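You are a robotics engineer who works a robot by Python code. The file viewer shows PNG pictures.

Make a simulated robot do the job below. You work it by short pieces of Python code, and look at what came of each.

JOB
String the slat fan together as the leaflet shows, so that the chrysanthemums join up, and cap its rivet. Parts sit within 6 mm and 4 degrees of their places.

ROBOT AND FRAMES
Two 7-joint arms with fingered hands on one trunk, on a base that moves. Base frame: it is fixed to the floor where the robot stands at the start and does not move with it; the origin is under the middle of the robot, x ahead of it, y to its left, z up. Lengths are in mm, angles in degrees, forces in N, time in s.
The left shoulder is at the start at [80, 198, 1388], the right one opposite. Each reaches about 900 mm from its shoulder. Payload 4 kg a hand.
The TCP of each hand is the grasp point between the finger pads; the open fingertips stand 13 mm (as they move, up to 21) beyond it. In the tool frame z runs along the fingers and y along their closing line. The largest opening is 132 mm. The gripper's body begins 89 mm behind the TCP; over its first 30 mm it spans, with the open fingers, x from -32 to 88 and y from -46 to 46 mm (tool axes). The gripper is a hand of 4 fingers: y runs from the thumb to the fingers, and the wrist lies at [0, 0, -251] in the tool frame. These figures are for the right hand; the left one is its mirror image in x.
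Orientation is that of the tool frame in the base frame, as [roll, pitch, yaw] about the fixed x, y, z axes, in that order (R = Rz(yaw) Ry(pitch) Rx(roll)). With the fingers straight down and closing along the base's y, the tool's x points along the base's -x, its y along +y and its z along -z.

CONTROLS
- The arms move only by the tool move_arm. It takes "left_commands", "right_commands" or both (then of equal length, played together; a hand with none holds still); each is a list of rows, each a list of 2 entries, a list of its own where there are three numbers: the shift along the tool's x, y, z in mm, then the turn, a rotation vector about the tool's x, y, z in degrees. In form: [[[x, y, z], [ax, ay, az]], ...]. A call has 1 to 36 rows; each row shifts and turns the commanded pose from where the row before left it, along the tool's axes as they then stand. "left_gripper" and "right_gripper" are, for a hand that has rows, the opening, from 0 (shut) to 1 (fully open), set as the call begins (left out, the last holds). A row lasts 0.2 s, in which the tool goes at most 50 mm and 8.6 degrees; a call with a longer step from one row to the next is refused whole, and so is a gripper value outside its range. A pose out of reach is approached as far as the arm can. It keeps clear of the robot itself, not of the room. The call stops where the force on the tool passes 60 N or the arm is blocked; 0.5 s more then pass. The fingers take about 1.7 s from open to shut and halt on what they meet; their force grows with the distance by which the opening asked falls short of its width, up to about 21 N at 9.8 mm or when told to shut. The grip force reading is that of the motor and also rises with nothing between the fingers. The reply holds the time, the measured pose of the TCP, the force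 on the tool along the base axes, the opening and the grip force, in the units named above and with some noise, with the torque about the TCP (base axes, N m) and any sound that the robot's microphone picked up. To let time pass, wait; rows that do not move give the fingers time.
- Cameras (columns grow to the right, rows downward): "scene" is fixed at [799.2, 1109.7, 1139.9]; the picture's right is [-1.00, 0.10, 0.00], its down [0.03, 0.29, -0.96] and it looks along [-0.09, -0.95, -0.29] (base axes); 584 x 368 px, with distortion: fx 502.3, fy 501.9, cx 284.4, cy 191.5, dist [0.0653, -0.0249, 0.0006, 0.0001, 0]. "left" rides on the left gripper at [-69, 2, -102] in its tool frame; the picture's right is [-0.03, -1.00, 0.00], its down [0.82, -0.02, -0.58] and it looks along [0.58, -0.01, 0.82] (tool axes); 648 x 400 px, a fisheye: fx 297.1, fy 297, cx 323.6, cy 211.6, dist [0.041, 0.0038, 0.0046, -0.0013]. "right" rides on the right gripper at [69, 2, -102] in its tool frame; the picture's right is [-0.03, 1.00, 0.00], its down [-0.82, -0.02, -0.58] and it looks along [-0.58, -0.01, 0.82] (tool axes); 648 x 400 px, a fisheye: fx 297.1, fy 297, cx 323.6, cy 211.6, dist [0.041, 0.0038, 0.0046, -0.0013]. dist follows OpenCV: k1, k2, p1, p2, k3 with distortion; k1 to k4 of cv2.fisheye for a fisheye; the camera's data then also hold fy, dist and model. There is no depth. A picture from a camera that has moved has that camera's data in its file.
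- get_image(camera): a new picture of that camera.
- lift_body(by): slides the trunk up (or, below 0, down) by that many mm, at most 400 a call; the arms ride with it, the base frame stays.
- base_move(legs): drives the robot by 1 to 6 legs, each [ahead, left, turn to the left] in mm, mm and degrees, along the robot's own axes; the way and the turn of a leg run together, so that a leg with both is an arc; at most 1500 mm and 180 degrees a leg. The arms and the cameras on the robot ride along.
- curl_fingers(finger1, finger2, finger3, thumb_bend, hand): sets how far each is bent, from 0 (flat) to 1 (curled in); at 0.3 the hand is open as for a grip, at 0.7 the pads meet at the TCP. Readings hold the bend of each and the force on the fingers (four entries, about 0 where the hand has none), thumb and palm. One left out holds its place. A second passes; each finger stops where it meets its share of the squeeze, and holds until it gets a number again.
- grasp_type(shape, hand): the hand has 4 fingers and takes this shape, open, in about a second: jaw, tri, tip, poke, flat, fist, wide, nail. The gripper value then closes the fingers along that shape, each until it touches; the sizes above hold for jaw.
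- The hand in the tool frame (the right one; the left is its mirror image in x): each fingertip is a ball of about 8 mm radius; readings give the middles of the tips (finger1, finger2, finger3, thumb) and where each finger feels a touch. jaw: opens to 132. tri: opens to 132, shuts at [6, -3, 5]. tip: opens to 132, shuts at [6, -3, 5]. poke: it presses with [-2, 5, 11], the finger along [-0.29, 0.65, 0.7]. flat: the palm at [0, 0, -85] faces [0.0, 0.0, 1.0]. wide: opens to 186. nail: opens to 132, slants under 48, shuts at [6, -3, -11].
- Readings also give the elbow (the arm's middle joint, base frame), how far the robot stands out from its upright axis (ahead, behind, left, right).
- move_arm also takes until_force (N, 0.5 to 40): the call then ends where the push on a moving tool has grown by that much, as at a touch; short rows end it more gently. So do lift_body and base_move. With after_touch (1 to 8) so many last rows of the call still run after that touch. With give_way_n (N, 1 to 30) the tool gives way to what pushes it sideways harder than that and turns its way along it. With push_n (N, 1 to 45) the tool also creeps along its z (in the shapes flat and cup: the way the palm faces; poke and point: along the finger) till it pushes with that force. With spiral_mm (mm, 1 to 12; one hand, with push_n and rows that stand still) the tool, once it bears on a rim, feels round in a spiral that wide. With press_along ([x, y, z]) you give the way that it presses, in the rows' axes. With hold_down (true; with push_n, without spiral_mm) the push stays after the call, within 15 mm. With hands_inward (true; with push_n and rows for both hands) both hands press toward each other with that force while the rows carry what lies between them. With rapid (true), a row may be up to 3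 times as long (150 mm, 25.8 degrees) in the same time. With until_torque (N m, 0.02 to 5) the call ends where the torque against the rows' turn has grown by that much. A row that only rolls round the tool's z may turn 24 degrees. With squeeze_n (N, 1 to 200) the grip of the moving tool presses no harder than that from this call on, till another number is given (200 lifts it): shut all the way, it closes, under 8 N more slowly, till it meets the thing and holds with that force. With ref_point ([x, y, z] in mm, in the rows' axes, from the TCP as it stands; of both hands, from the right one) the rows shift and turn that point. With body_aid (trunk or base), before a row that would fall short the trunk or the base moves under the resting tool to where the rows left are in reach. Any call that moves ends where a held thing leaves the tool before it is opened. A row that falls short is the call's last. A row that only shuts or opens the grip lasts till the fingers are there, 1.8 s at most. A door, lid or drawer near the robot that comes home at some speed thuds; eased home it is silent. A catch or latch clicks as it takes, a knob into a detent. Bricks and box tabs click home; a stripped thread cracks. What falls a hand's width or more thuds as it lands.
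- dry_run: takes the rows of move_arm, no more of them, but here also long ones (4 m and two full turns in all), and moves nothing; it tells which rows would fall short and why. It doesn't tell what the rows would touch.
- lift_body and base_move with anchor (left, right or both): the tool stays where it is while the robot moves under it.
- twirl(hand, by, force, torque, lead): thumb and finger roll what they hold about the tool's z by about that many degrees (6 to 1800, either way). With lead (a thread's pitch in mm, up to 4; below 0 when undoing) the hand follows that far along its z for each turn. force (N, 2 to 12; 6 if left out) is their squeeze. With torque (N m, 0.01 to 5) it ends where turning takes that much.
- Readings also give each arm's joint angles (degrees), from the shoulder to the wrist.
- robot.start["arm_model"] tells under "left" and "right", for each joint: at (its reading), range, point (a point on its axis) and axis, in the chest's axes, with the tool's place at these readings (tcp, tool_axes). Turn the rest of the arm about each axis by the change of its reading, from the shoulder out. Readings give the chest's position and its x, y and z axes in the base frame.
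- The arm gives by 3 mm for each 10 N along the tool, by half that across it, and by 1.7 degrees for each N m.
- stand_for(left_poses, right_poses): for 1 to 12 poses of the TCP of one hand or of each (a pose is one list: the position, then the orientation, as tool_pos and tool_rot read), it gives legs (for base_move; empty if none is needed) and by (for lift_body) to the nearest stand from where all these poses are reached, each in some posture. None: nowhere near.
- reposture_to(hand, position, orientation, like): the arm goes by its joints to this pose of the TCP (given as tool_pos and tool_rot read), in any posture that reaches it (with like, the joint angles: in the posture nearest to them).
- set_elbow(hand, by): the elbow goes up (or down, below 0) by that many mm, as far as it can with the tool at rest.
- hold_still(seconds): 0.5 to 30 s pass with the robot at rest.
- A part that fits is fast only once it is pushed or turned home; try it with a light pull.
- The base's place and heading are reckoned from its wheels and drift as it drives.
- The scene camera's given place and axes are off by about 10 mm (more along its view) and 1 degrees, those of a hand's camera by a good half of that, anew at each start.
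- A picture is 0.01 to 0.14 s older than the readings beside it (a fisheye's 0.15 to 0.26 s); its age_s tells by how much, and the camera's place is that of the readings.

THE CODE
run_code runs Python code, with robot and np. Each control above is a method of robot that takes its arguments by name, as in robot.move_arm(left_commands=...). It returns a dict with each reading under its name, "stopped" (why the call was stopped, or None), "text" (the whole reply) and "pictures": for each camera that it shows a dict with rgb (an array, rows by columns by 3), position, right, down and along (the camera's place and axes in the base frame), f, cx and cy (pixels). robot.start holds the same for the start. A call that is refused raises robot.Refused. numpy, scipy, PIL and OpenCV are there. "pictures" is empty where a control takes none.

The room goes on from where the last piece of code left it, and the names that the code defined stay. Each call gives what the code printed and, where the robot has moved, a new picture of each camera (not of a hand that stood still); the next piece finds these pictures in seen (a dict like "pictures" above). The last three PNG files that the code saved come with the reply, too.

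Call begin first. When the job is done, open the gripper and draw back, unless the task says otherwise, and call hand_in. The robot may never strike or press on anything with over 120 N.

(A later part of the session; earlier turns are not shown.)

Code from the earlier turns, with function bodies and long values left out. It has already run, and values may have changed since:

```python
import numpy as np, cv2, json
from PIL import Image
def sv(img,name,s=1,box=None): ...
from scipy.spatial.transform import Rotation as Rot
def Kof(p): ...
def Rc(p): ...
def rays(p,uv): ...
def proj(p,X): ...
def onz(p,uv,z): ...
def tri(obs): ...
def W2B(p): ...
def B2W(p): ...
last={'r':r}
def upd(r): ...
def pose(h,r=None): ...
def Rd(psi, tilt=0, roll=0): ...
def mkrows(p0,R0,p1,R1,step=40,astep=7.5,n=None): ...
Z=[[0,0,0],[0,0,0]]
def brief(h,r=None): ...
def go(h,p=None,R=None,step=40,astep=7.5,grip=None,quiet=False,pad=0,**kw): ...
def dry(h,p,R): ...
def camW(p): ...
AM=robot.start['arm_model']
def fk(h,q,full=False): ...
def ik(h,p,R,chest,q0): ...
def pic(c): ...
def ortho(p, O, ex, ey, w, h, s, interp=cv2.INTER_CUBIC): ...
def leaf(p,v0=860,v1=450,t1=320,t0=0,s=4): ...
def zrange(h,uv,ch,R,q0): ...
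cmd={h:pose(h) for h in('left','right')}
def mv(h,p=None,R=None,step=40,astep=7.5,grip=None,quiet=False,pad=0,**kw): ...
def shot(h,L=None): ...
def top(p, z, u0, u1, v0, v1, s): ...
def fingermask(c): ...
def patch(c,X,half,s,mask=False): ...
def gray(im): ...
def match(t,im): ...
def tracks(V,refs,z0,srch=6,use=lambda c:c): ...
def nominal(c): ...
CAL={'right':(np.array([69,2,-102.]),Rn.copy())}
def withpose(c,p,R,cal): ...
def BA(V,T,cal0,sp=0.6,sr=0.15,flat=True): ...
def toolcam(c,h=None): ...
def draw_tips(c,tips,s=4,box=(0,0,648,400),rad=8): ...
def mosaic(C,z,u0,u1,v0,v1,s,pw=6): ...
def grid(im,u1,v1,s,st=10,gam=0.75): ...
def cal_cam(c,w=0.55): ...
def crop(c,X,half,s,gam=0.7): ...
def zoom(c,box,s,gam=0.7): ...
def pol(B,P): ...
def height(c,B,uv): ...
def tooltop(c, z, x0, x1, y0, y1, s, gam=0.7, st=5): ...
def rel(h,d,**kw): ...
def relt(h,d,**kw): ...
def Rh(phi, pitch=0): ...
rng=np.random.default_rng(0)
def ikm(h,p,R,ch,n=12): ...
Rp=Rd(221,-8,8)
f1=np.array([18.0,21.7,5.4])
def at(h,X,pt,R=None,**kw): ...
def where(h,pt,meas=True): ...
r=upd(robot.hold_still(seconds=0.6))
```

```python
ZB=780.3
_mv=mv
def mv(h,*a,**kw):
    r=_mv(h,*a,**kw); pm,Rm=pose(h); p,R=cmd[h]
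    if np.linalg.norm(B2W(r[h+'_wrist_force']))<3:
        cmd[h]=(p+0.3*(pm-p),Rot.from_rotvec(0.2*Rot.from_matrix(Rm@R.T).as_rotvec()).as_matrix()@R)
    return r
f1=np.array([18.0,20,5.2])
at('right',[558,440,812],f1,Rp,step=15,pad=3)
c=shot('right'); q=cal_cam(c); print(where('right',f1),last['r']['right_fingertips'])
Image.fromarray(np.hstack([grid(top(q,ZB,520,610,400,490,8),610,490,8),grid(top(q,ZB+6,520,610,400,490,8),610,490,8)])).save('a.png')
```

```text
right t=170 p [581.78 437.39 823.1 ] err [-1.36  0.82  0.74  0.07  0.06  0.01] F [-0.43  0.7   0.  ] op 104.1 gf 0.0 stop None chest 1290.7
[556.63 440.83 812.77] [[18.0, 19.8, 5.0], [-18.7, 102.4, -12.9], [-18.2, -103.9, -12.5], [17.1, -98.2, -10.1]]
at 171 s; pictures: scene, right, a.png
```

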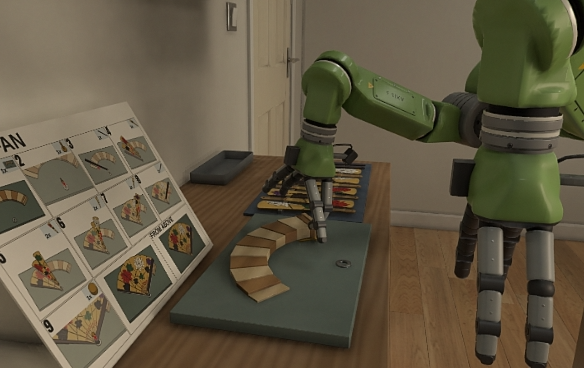

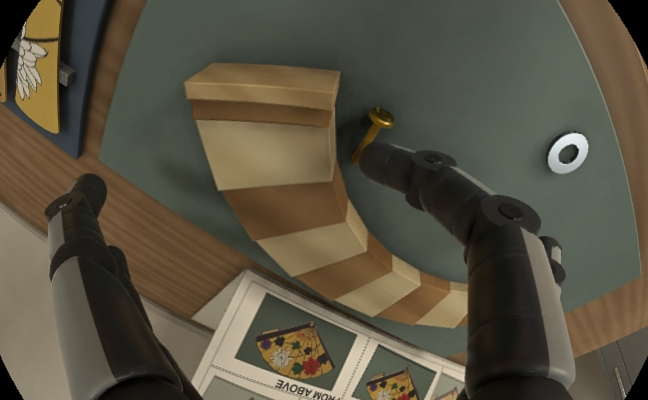

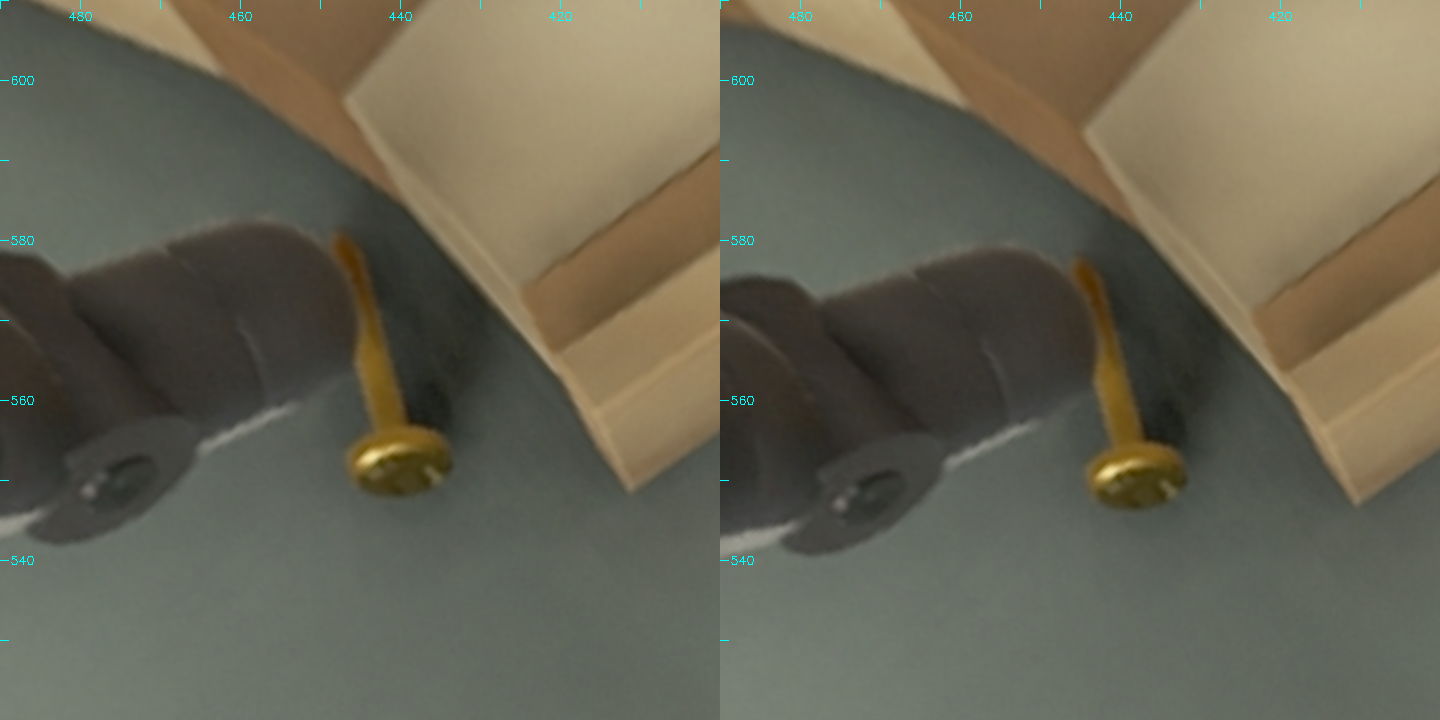

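```python
at('right',[562.5,441.3,800],f1,step=5,pad=2)
r=at('right',[562.5,441.3,795.3],f1,step=1.5,pad=2); print(where('right',f1),r['right_finger forces'])
c=shot('right'); q0_=cal_cam(c)
r=rel('right',[-24,-5,0],step=3,pad=2); print(where('right',f1),r['right_finger forces'])
c=shot('right'); q=cal_cam(c)
Image.fromarray(np.hstack([grid(top(q0_,ZB+6,500,590,400,490,8),590,490,8),grid(top(q,ZB+6,500,590,400,490,8),590,490,8)])).save('a.png')
```

```text
right t=172 p [586.19 438.37 810.5 ] err [-1.45  0.5   0.15 -0.01  0.13  0.01] F [ 0.35  0.22 -0.2 ] op 104.1 gf 0.0 stop None chest 1290.7
right t=173 p [586.42 438.65 805.5 ] err [-1.23  0.78 -0.14  0.06  0.03  0.01] F [-0.26 -0.82  1.2 ] op 104.1 gf 0.1 stop None chest 1290.7
[561.27 442.09 795.17] [0.0, 0.1, 0.0, 0.0, 0.0, 0.0]
right t=175 p [563.2  434.12 805.4 ] err [-0.08  1.01 -0.2   0.06  0.16 -0.08] F [0.13 0.57 2.2 ] op 101.7 gf 1.1 stop None chest 1290.7
[538.03 437.59 795.13] [3.1, 0.0, 0.1, 0.1, 0.0, 0.1]
at 175 s; pictures: scene, right, a.png
```

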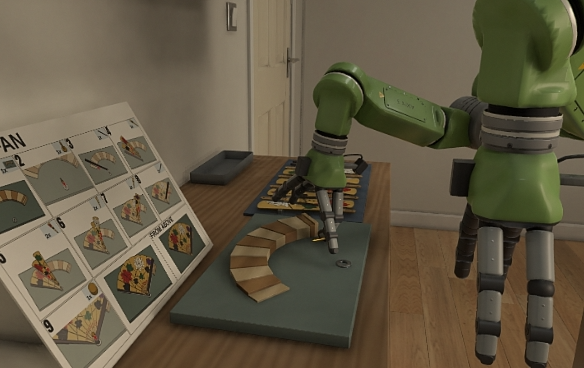

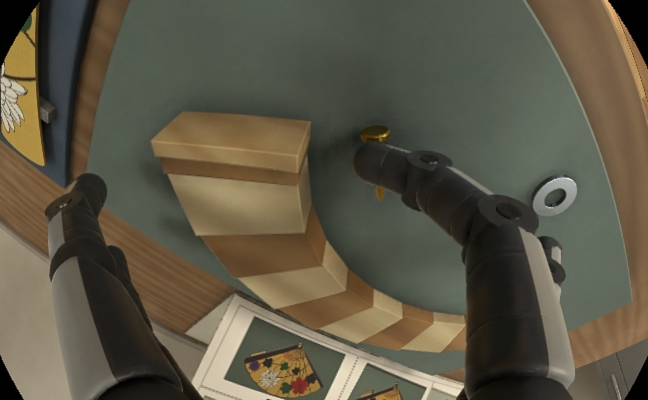

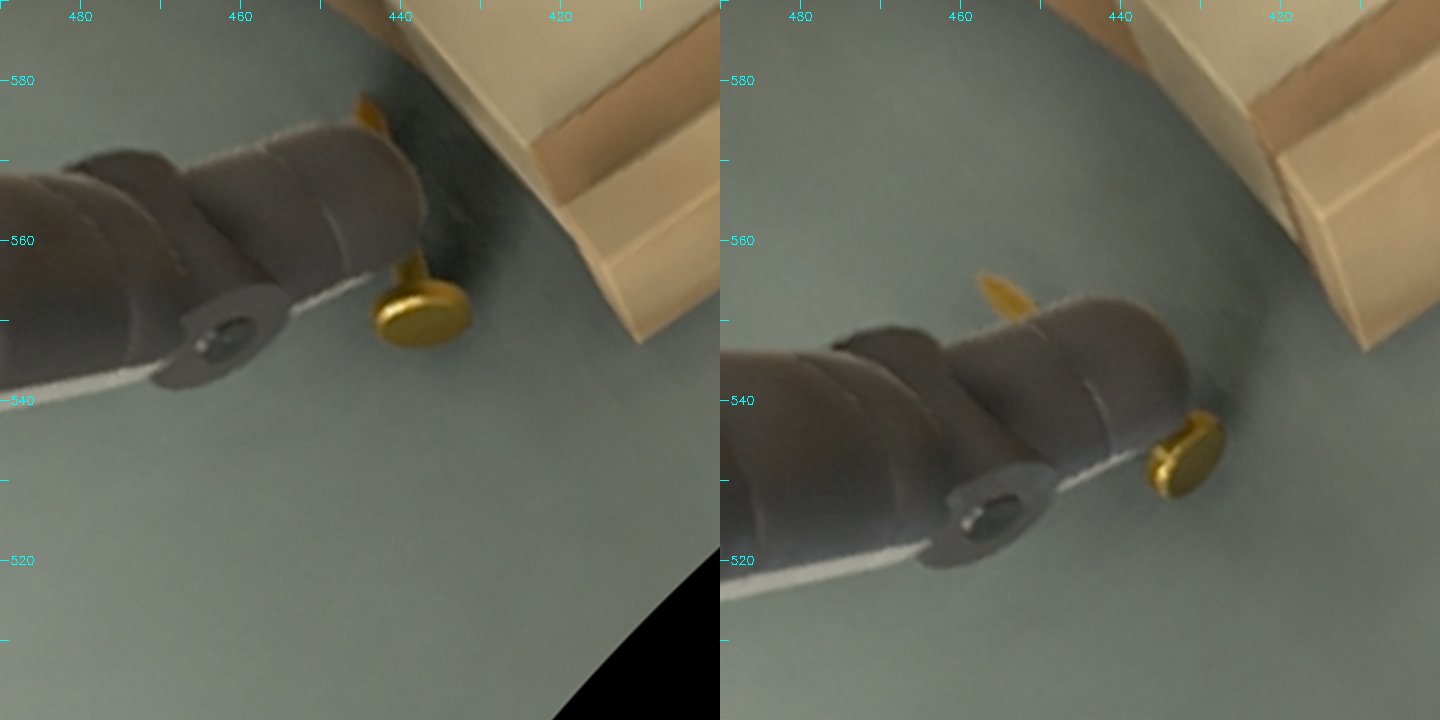

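```python
rel('right',[2,1,4],step=1,pad=1)
rel('right',[15,20,25],step=8,pad=3)
c=shot('right'); q=cal_cam(c)
Image.fromarray(grid(top(q,ZB+4,460,620,390,550,6),620,550,6)).save('a.png')
```

```text
right t=176 p [565.18 435.48 808.5 ] err [-0.07  1.07 -1.04  0.04 -0.01  0.02] F [-0.1  -0.35  0.2 ] op 103.3 gf 0.0 stop None chest 1290.7
right t=178 p [577.75 455.73 834.7 ] err [-2.49  1.    0.47  0.1  -0.08  0.02] F [ 0.66 -0.1  -0.1 ] op 103.3 gf 0.0 stop None chest 1290.7
at 178 s; pictures: scene, right, a.png
```

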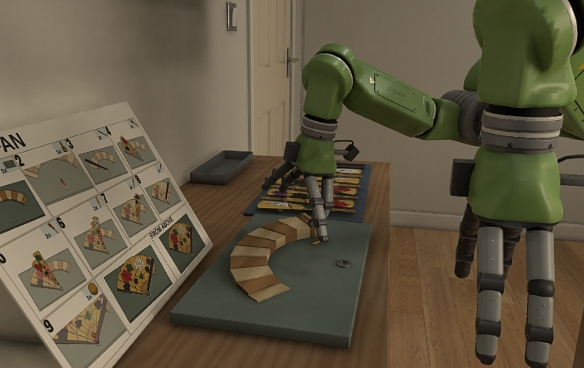

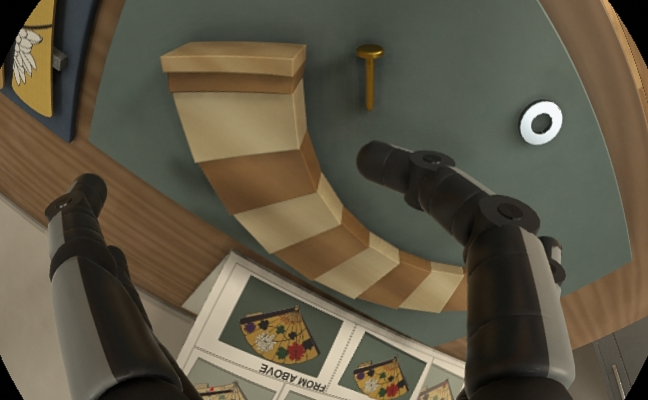

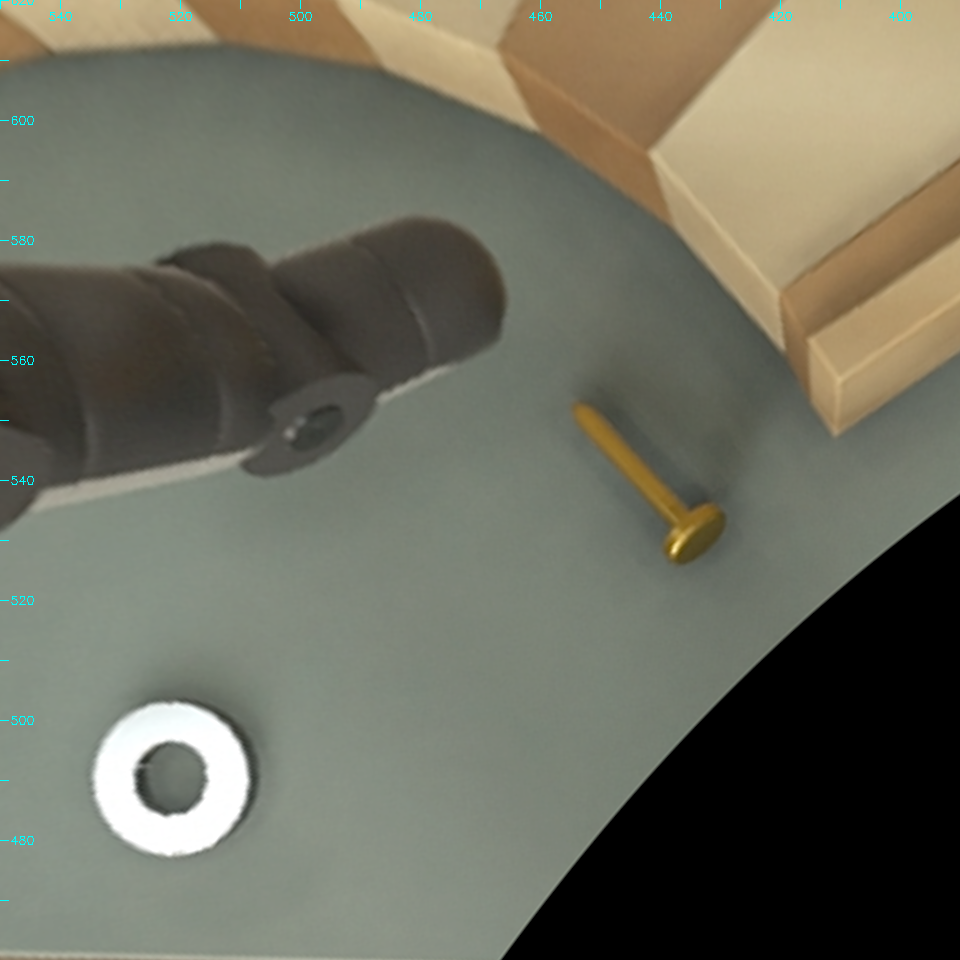

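```python
mv('right',[560,462,840],Rd(222))
r=upd(robot.grasp_type(shape='jaw',hand='right'))
mv('right',grip=0.08,pad=8)
FP=np.array([18.3,0,5.])
hd=np.array([531.5,434.5]); tp=np.array([553,454.]); ax=(tp-hd)/np.linalg.norm(tp-hd)
X=np.r_[hd+12*ax,ZB+22]
at('right',X,FP,Rd(222),step=10,pad=3)
c=shot('right'); zt=cal_cam(c)['position'][2]+CAL['right'][0][2]; print(zt)
Image.fromarray(tooltop(c,zt-ZB-5,-15,50,-35,35,12)).save('a.png')
```

```text
right t=179 p [558.45 461.98 838.4 ] err [-1.55 -0.02 -1.6  -0.01 -0.28  0.2 ] F [-0.07 -0.13 -0.8 ] op 103.5 gf 0.0 stop None chest 1291.7
right t=184 p [558.45 461.98 838.6 ] err [-1.08 -0.01 -0.92 -0.09 -0.29  0.16] F [0.52 0.69 0.4 ] op 10.1 gf 0.1 stop None chest 1291.4
right t=186 p [553.64 455.   805.4 ] err [-0.35  0.19 -1.9  -0.09 -0.35  0.2 ] F [ 0.21 -0.67 -0.2 ] op 10.1 gf 0.0 stop None chest 1291.4
805.7614894027552
at 186 s; pictures: scene, right, a.png
```

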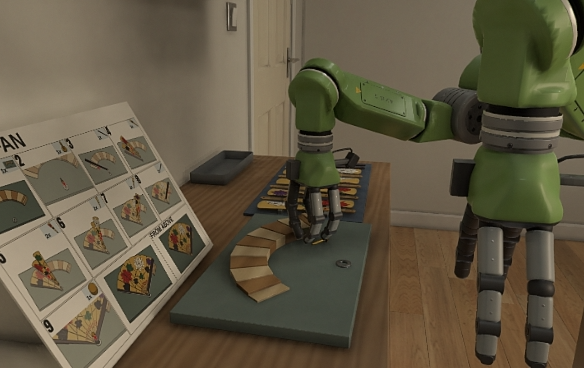

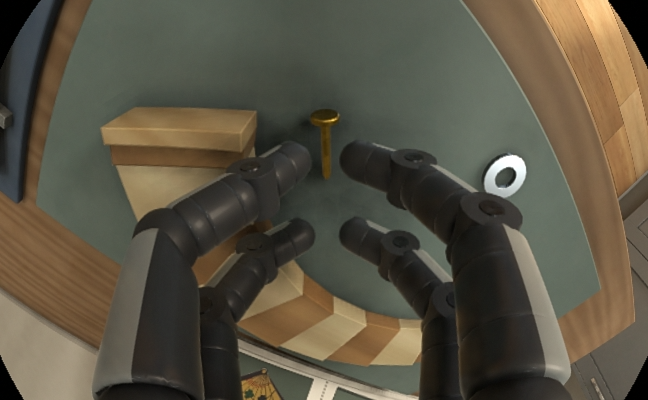

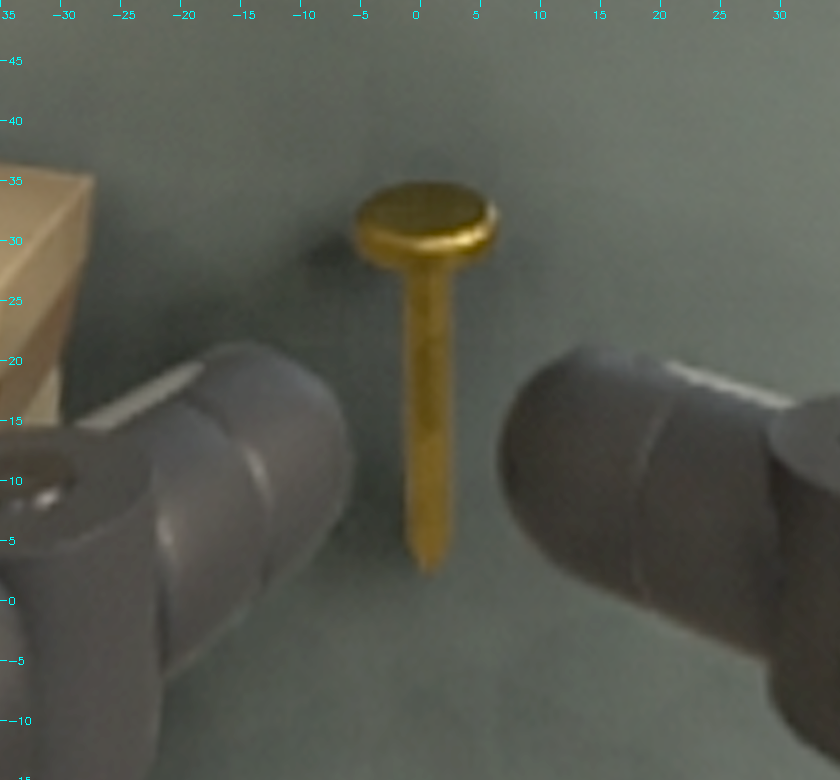

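```python
p=cmd['right'][0].copy(); p[2]=795.3
r=mv('right',p,step=2,until_force=3,pad=1)
r=mv('right',grip=0.02,pad=4); print(r['right_fingertips'],r['right_finger forces'])
def path(h,poses,step=10,astep=6,**kw):
    p0,R0=cmd[h]; rows=[]
    for p,R in poses:
        rows+=mkrows(p0,R0,np.array(p,float),R,step,astep); p0,R0=np.array(p,float),R
    rows+=[Z]*kw.pop('pad',0)
    while rows:
        r=upd(robot.move_arm(**{h+'_commands':rows[:36]},**kw)); rows=rows[36:]
        if r['stopped'] or 'out of reach' in r['text']: break
    pm,Rm=pose(h)
    if r['stopped'] or 'out of reach' in r['text']: cmd[h]=(pm,Rm); print('STOP',r['stopped'],[l for l in r['text'].split('\n') if 'reach' in l])
    else: cmd[h]=(p0+0.3*(pm-p0),R0)
    print(h,'t=%.0f'%r['time'],pm,'err',pm-p0,'F',B2W(r[h+'_wrist_force']),'op',r[h+'_opening'],r[h+'_finger forces'])
    return r
z=cmd['right'][0][2]; ps=[]
for a in np.linspace(222,160,9)[1:]:
    k=(222-a)/62; piv=tp+k*np.array([-10,6]); d=np.array([np.cos(np.radians(a)),np.sin(np.radians(a))])
    ps.append((np.r_[piv+d*(18-18.3),z],Rd(a)))
path('right',ps,step=4,astep=4,pad=2)
c=shot('right'); Image.fromarray(tooltop(c,10,-15,50,-35,35,12)).save('a.png')
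```

```text
cmd reset []
right t=188 p [554.35 454.07 797.5 ] err [ 0.47 -0.79  2.2  -0.   -0.35  0.16] F [-0.88  0.46  1.  ] op 10.1 gf 0.1 stop stopped in row 7 (right hand): the force on the tool changed by as much as was asked; the commanded pose now lies on the row's line, as far along as the tool got chest 1291.4
right t=189 p [552.68 454.38 798.  ] err [-1.67  0.31  0.5  -0.07  0.07 -0.  ] F [ 0.08 -0.92 -1.2 ] op 2.3 gf 0.1 stop None chest 1291.4
[[17.7, 9.2, 5.4], [-17.8, 8.6, 4.6], [-18.1, -9.8, 5.1], [17.8, -9.2, 4.2]] [0.0, 0.1, 0.0, 0.1, 0.1, 0.2]
right t=193 [542.45 460.16 797.5 ] err [-0.83  0.26 -0.15] F [-0.1  -0.03  2.  ] op 2.6 [0.0, 0.0, 0.2, 0.0, 2.3, 0.0]
at 193 s; pictures: scene, right, a.png
```

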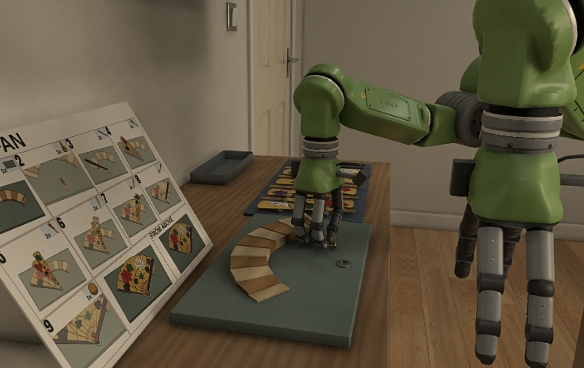

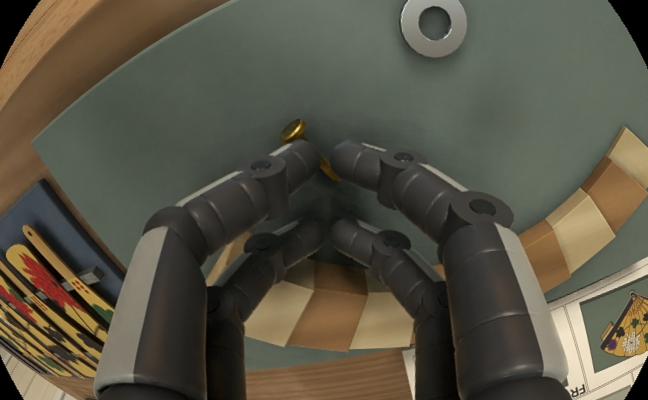

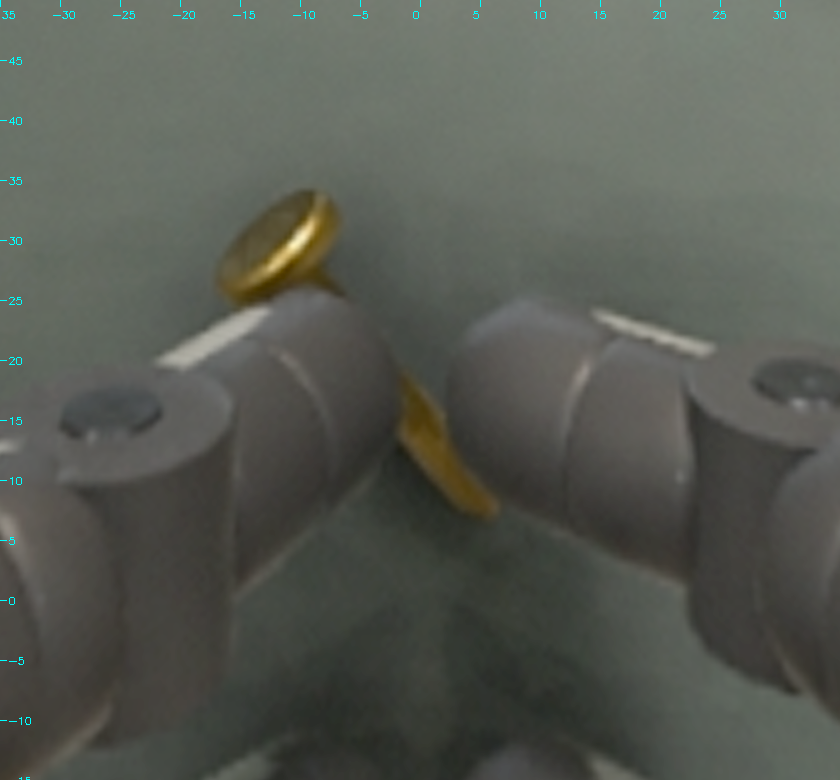

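```python
rel('right',[0,0,4],step=1,pad=1,quiet=True)
mv('right',grip=0.1,quiet=True)
rel('right',[0,0,22],step=6,pad=3)
c=shot('right'); q=cal_cam(c)
Image.fromarray(grid(top(q,ZB+4,450,610,390,550,6),610,550,6)).save('a.png')
tq=toolcam(c)
for uv in[(224,171),(425,166.5),(260,165.5),(402,157.5)]:
    d=rays(tq,uv)[0]; print(tq['position']+d*(27-tq['position'][0])/d[0])
```

```text
right t=197 p [543.38 460.56 823.1 ] err [ 0.82  0.84 -0.55 -0.24  0.02 -0.17] F [-0.35 -0.22 -0.6 ] op 12.5 gf 0.1 stop None chest 1291.4
[ 27.   -31.2  -16.99]
[ 27.    31.38 -16.7 ]
[ 27.   -20.09 -14.27]
[ 27.    25.43 -10.22]
at 197 s; pictures: scene, right, a.png
```

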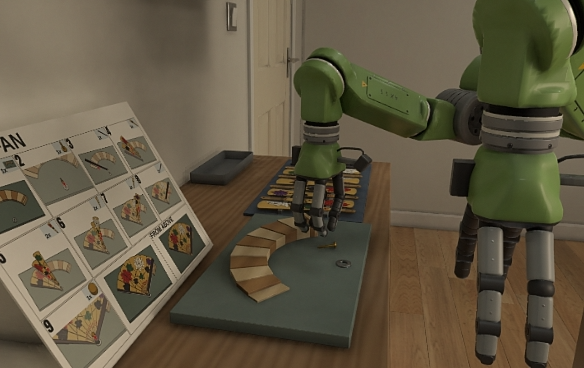

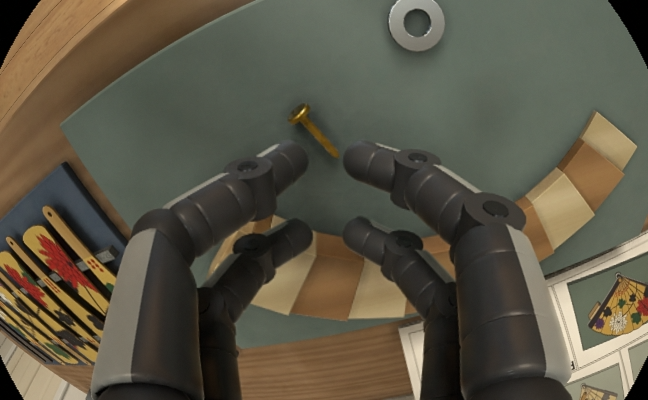

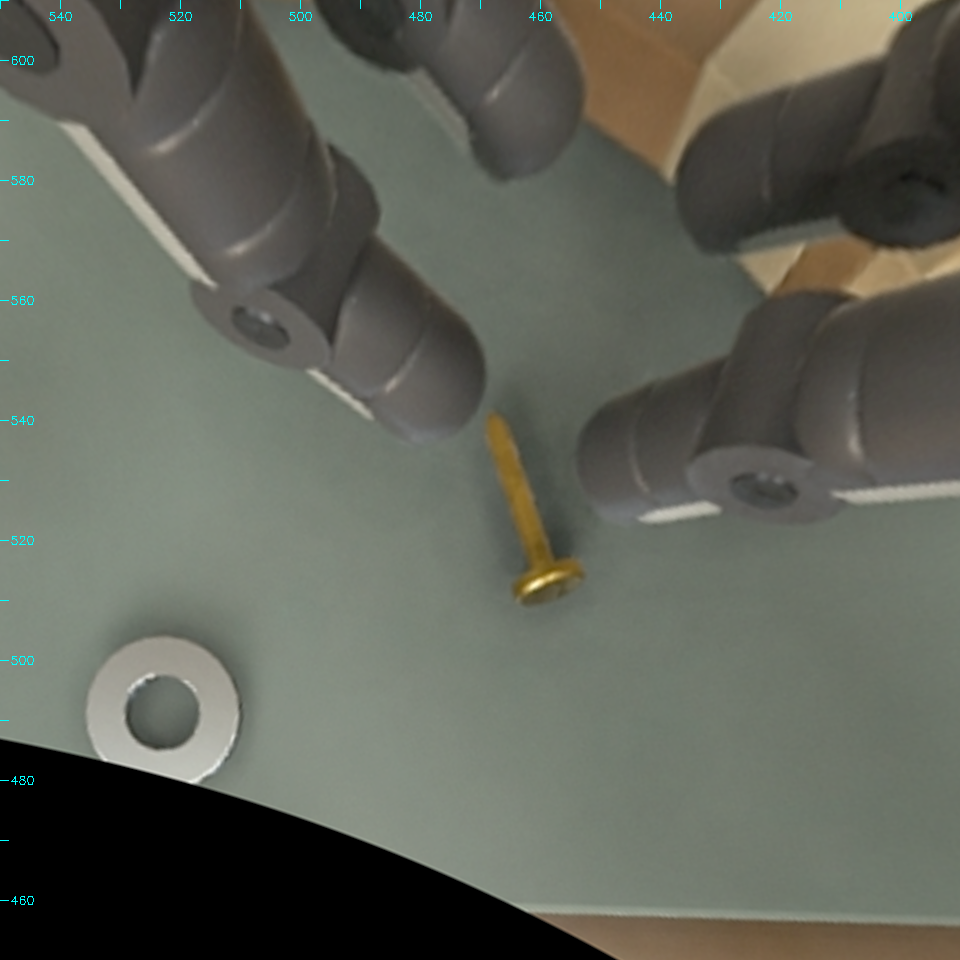

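```python
hd=np.array([513,458.5]); tp=np.array([541.5,468.]); ax=(tp-hd)/np.linalg.norm(tp-hd)
at('right',np.r_[hd+11.5*ax,ZB+22],FP,Rd(198.4),step=10,pad=2)
at('right',np.r_[hd+11.5*ax,ZB+9.3],FP,step=3,pad=3)
print(last['r']['right_finger forces'])
r=mv('right',grip=0.025,pad=4); print(r['right_fingertips'],r['right_finger forces'])
c=shot('right'); a=tooltop(c,10,-15,50,-35,35,10)
p=cmd['right'][0]
path('right',[(p+[-12,1,0],Rd(195)),(p+[-25,8,0],Rd(188))],step=2.5,astep=3,pad=2)
c=shot('right'); Image.fromarray(np.hstack([a,tooltop(c,10,-15,50,-35,35,10)])).save('a.png')
```

```text
right t=198 p [541.62 468.08 807.4 ] err [ 0.35  0.17  0.1  -0.16  0.16 -0.2 ] F [ 0.22 -0.03  0.5 ] op 12.5 gf 0.1 stop None chest 1291.4
right t=200 p [541.32 469.35 795.3 ] err [ 0.04  1.45  0.71 -0.13  0.13 -0.26] F [-0.06  0.51  0.2 ] op 12.5 gf 0.2 stop None chest 1291.4
[0.0, 0.0, 0.1, 0.0, 0.0, 0.0]
right t=202 p [541.23 469.32 795.3 ] err [-0.07  0.98  0.5  -0.1   0.1  -0.21] F [ 0.07  0.13 -0.1 ] op 2.0 gf 0.1 stop None chest 1291.4
[[17.9, 8.5, 4.8], [-17.2, 10.5, 4.9], [-17.3, -10.3, 5.2], [18.7, -10.8, 6.0]] [0.0, 0.0, 0.0, 0.0, 0.0, 0.1]
right t=204 [516.89 476.92 795.1 ] err [0.62 0.28 0.15] F [-0.39 -0.75  0.  ] op 2.1 [0.0, 0.0, 0.0, 0.0, 0.0, 0.1]
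at 204 s; pictures: scene, right, a.png
```

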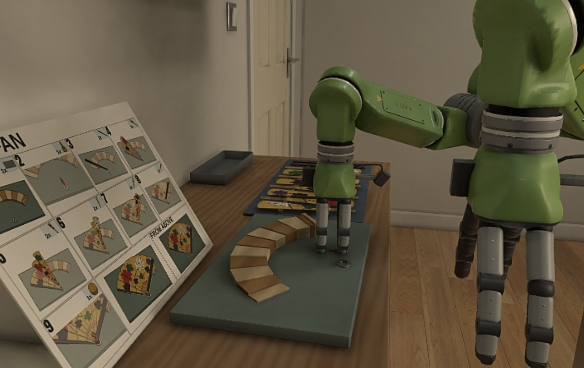

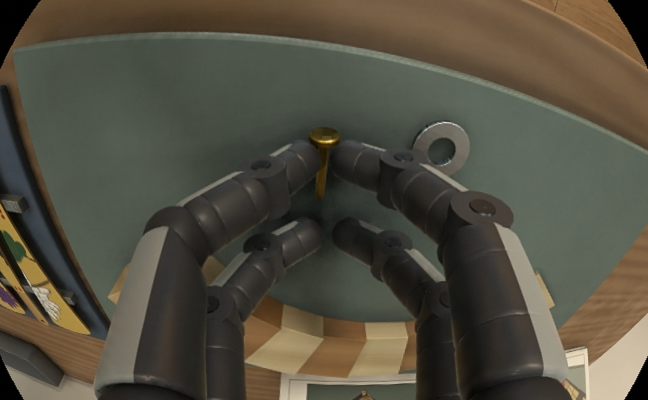

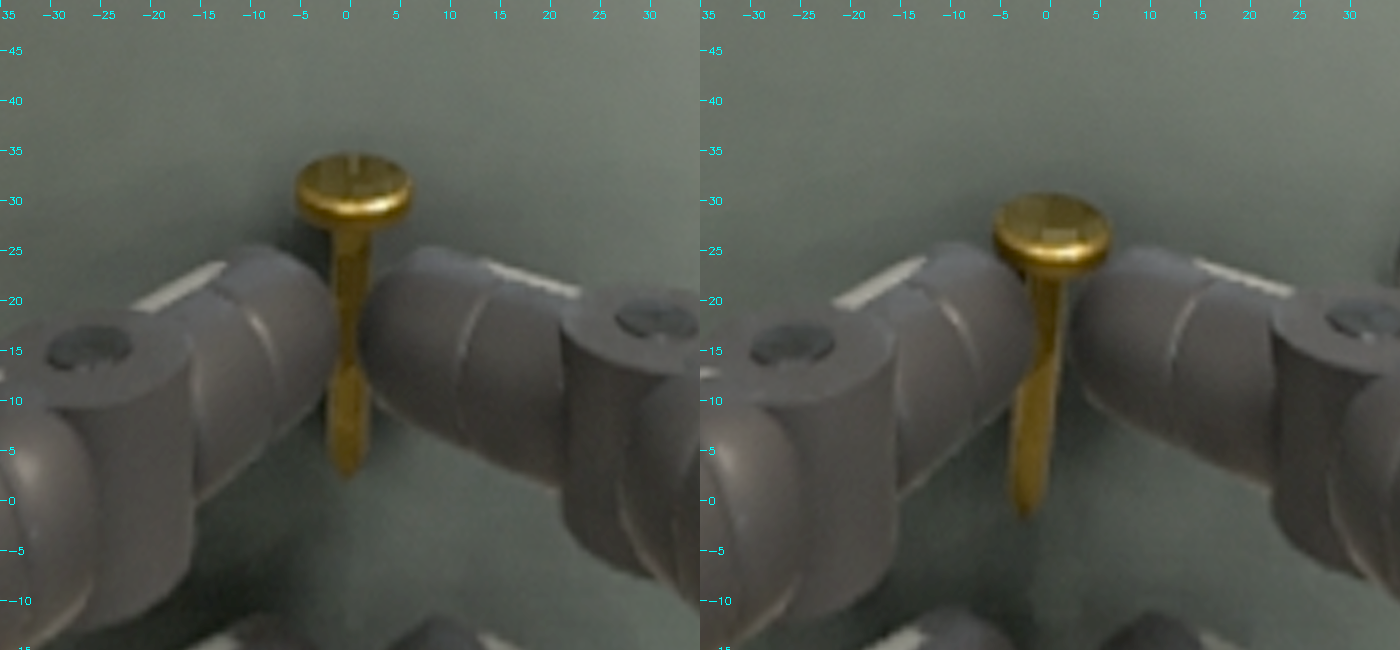

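```python
relt('right',[-2,0,0],grip=0.09,pad=3,quiet=True)
rel('right',[0,0,40],step=8,pad=1,quiet=True)
mv('right',[525,476,850],Rd(280),quiet=True)
r=upd(robot.grasp_type(shape='nail',hand='right'))
mv('right',[527,476,825],Rd(365),grip=0.11,pad=4)
c=shot('right'); q=cal_cam(c)
Image.fromarray(grid(top(q,ZB+4,450,610,390,550,6),610,550,6)).save('a.png')
print(last['r']['right_joint angles'],last['r']['right_fingertips'])
for phi in(20,35,50):
  for pt in(-10,0):
    print(phi,pt,dry('right',[492,523,850],Rh(phi,pt)).split('\n')[0])
```

```text
right t=214 p [527.24 475.06 823.9 ] err [ 0.24 -0.94 -1.1  -0.09 -0.11 -0.1 ] F [ 0.44 -0.07 -0.2 ] op 14.6 gf 0.0 stop None chest 1291.4
[-37.9, -0.5, 45.4, 60.4, 130.7, 133.2, -106.3] [[17.9, 15.0, -11.4], [-17.4, 15.1, -11.1], [-18.1, -14.9, -10.5], [19.3, -14.9, -10.8]]
20 -10 every row is in reach
20 0 every row is in reach
35 -10 every row is in reach
35 0 every row is in reach
50 -10 right hand would fall short: row 5, 6 (row 5: joint 5 at its end (1 is at the shoulder); short by 2.0 mm and 7.0 degrees; another posture of the arm reaches the last pose; with body_aid the robot looks for a place from which the rows are in reach)
50 0 every row is in reach
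at 214 s; pictures: scene, right, a.png
```

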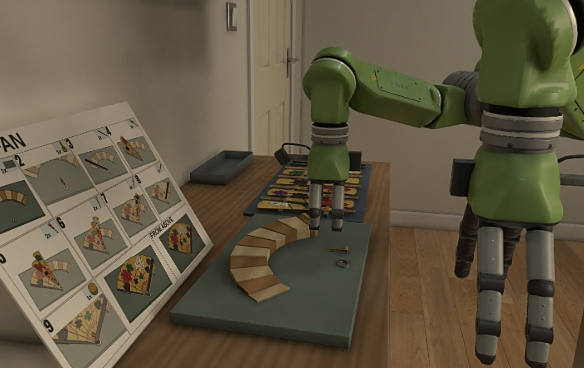

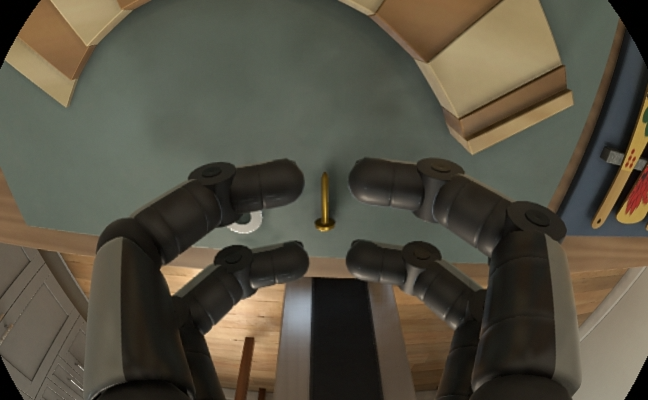

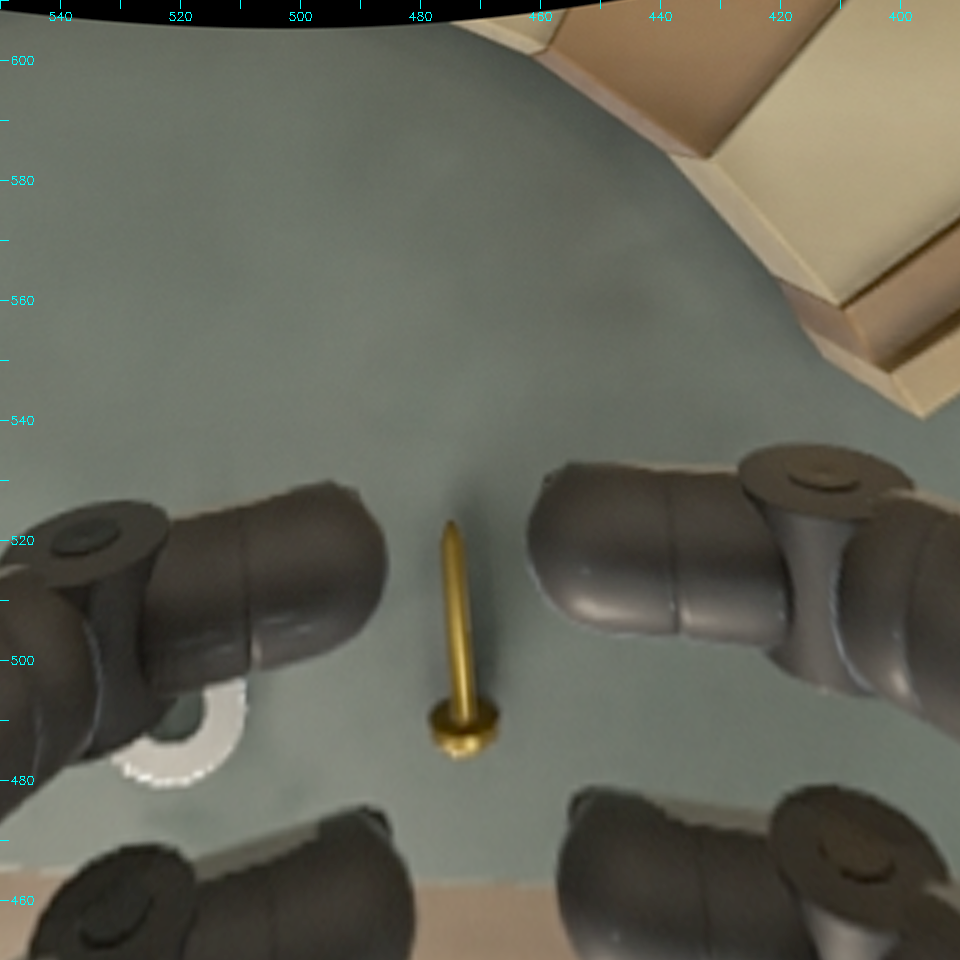

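```python
mv('right',[526.8,475.3,795],Rd(364.2),step=10,pad=1)
mv('right',[526.8,475.3,784.5],step=3,pad=3); print(last['r']['right_finger forces'])
c=shot('right'); zt=cal_cam(c)['position'][2]+CAL['right'][0][2]; print(zt)
Image.fromarray(tooltop(c,zt-ZB-4,-55,20,-35,35,12)).save('a.png')
```

```text
right t=215 p [525.89 476.31 794.2 ] err [-0.91  1.01 -0.8   0.18  0.31  0.1 ] F [ 0.37 -0.83 -0.1 ] op 14.6 gf 0.0 stop None chest 1291.4
right t=217 p [526.52 475.99 784.6 ] err [-0.28  0.69  0.1   0.15  0.15  0.08] F [-0.19  0.26  0.4 ] op 14.6 gf 0.0 stop None chest 1291.4
[0.0, 0.0, 0.0, 0.1, 0.0, 0.0]
784.3323256423862
at 217 s; pictures: scene, right, a.png
```

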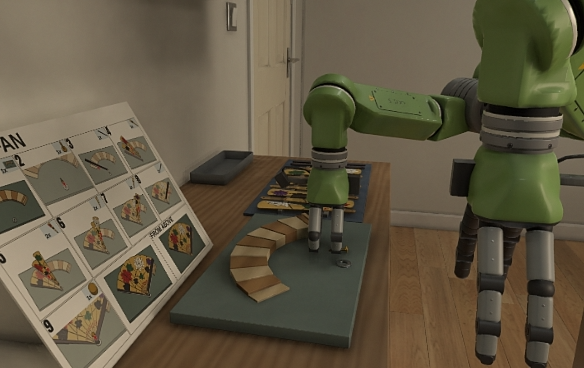

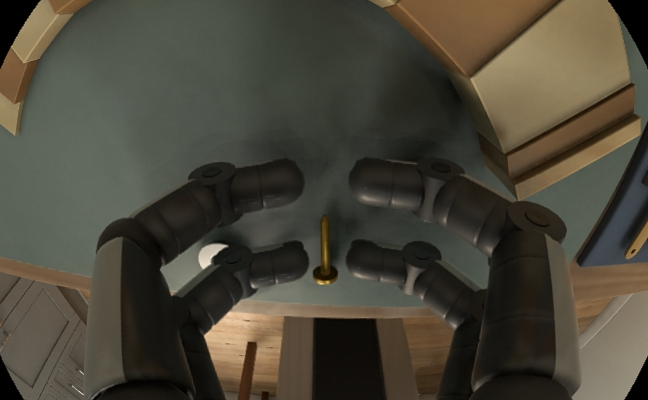

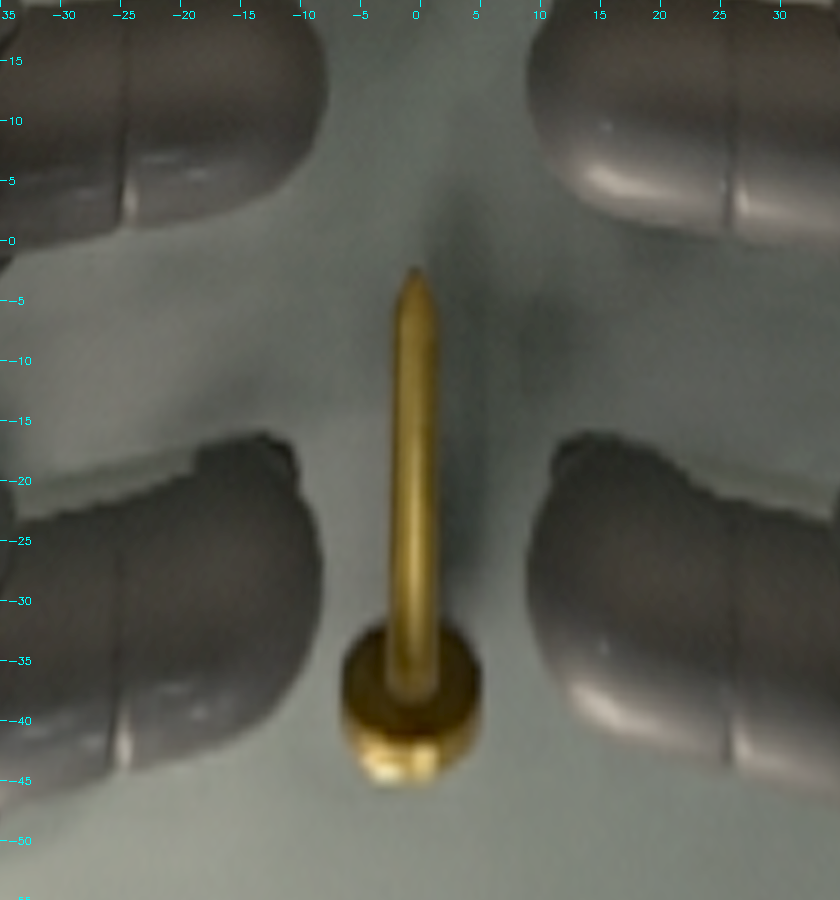

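```python
relt('right',[0,-0.9,0],quiet=True)
r=upd(robot.move_arm(right_commands=[Z]*6,push_n=3)); brief('right'); print(r['right_finger forces'])
r=upd(robot.move_arm(right_commands=[Z]*6,right_gripper=0,squeeze_n=5,push_n=3)); brief('right'); print(r['right_finger forces'],r['right_fingertips'])
cmd['right']=pose('right'); c1=shot('right')
rel('right',[0,0,16],step=8,pad=2); print(last['r']['right_finger forces'],last['r']['right_fingertips'])
c2=shot('right')
Image.fromarray(np.hstack([tooltop(c,-5,-55,20,-25,25,11) for c in(c1,c2)])).save('a.png')
Image.fromarray(zoom(pic('scene'),(280,200,380,290),8)).save('b.png')
```

```text
right t=218.5 p [526.74 475.95 777.8 ] psi 4.4 z [ -0.1   0.4 -57.3] F [-0.2  -0.38  0.8 ] open 14.6 gf 0.0 stop None
[0.1, 0.0, 0.0, 0.0, 0.9, 0.0]
right t=220.3 p [527.38 474.26 776.2 ] psi 4.3 z [ -0.1   0.4 -57.3] F [0.01 0.63 4.3 ] open 0.1 gf 4.7 stop None
[0.0, 4.7, 5.2, 0.0, 0.0, 0.1] [[18.1, 6.0, -12.9], [-18.1, 8.4, -12.6], [-18.1, -7.3, -12.0], [18.5, -6.6, -12.2]]
right t=221 p [526.59 476.43 790.9 ] err [-0.79  2.16 -1.3  -0.1  -0.01  0.1 ] F [-0.19 -0.06  0.1 ] op 0.1 gf 4.6 stop None chest 1291.4
[0.1, 3.1, 3.2, 0.0, 0.1, 0.0] [[18.1, 6.0, -12.9], [-18.5, 8.1, -11.2], [-18.0, -7.0, -11.7], [18.5, -6.6, -12.2]]
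at 221 s; pictures: scene, right, a.png, b.png
```

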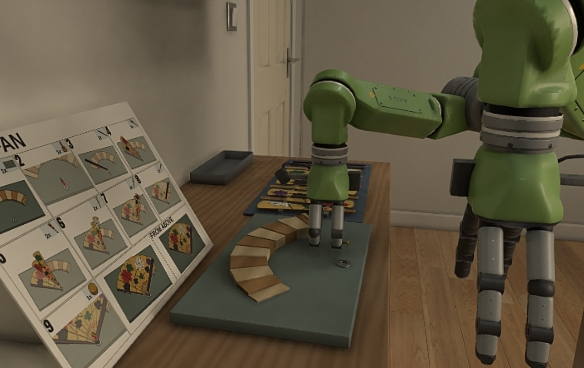

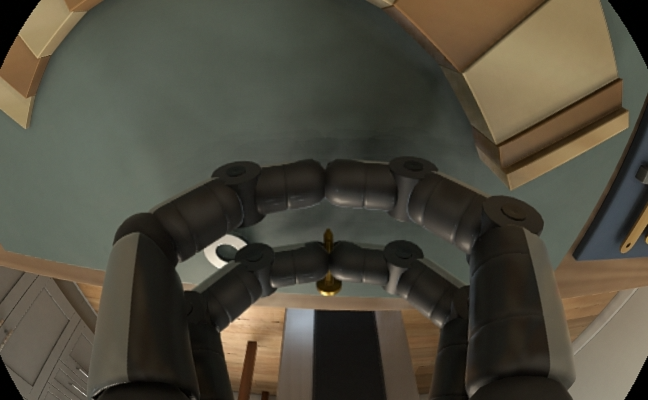

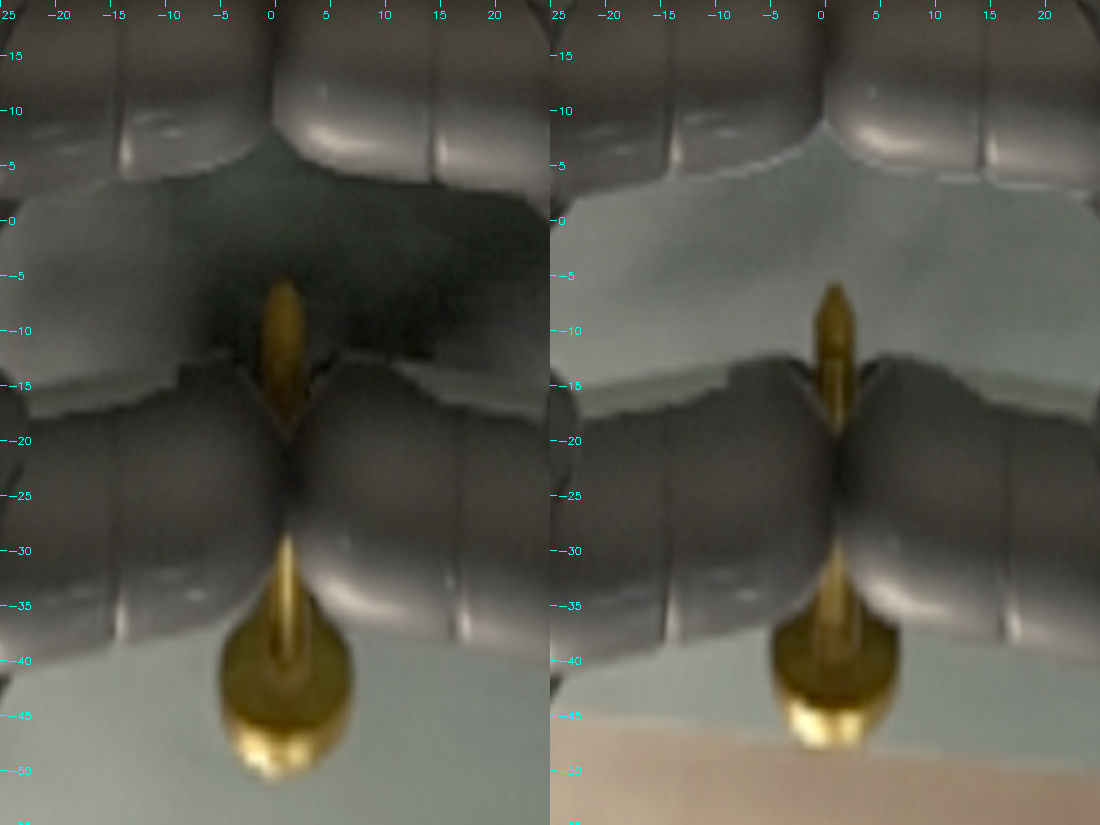

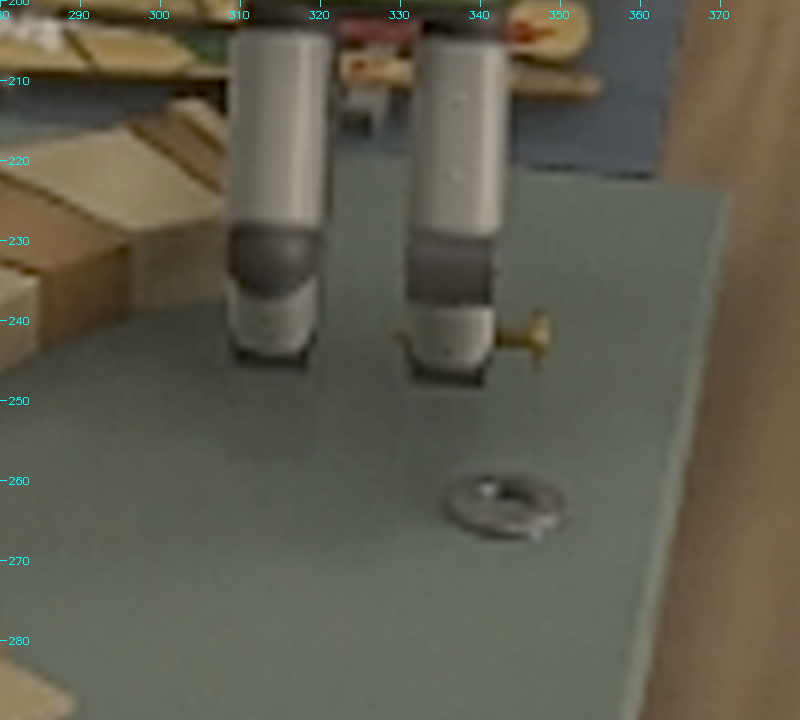

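```python
HP=np.array([-38,1,-6.5])
ps=[]
for k in np.linspace(0,1,7)[1:]:
    R=Rd(364.3+k*(30-4.3),90*k); X=np.array([500,485,830])+k*np.array([-8,38,0])
    ps.append((X-R@HP,R))
rel('right',[0,0,30],step=8,quiet=True)
p0,R0=cmd['right']; rows=[]
for p,R in ps: rows+=mkrows(p0,R0,p,R,30,6); p0,R0=p,R
print(robot.dry_run(right_commands=rows)['text'].split('\n')[0])
r=path('right',ps,step=30,astep=6,pad=2); print(r['right_joint angles'],r['right_elbow'])
c=shot('right'); Image.fromarray(zoom(c,(260,200,400,350),6)).save('a.png')
Image.fromarray(zoom(pic('scene'),(280,160,480,290),6)).save('b.png')
```

```text
every row is in reach
right t=227 [496.54 528.16 868.4 ] err [-0.59  1.05  0.4 ] F [ 1.   -0.52  0.3 ] op 0.1 [0.0, 3.9, 3.5, 0.1, 0.0, 0.1]
[-62.4, -20.1, 5.5, 93.8, 63.8, 39.4, 8.9] [179.3, 95.0, 962.4]
at 227 s; pictures: scene, right, a.png, b.png
```

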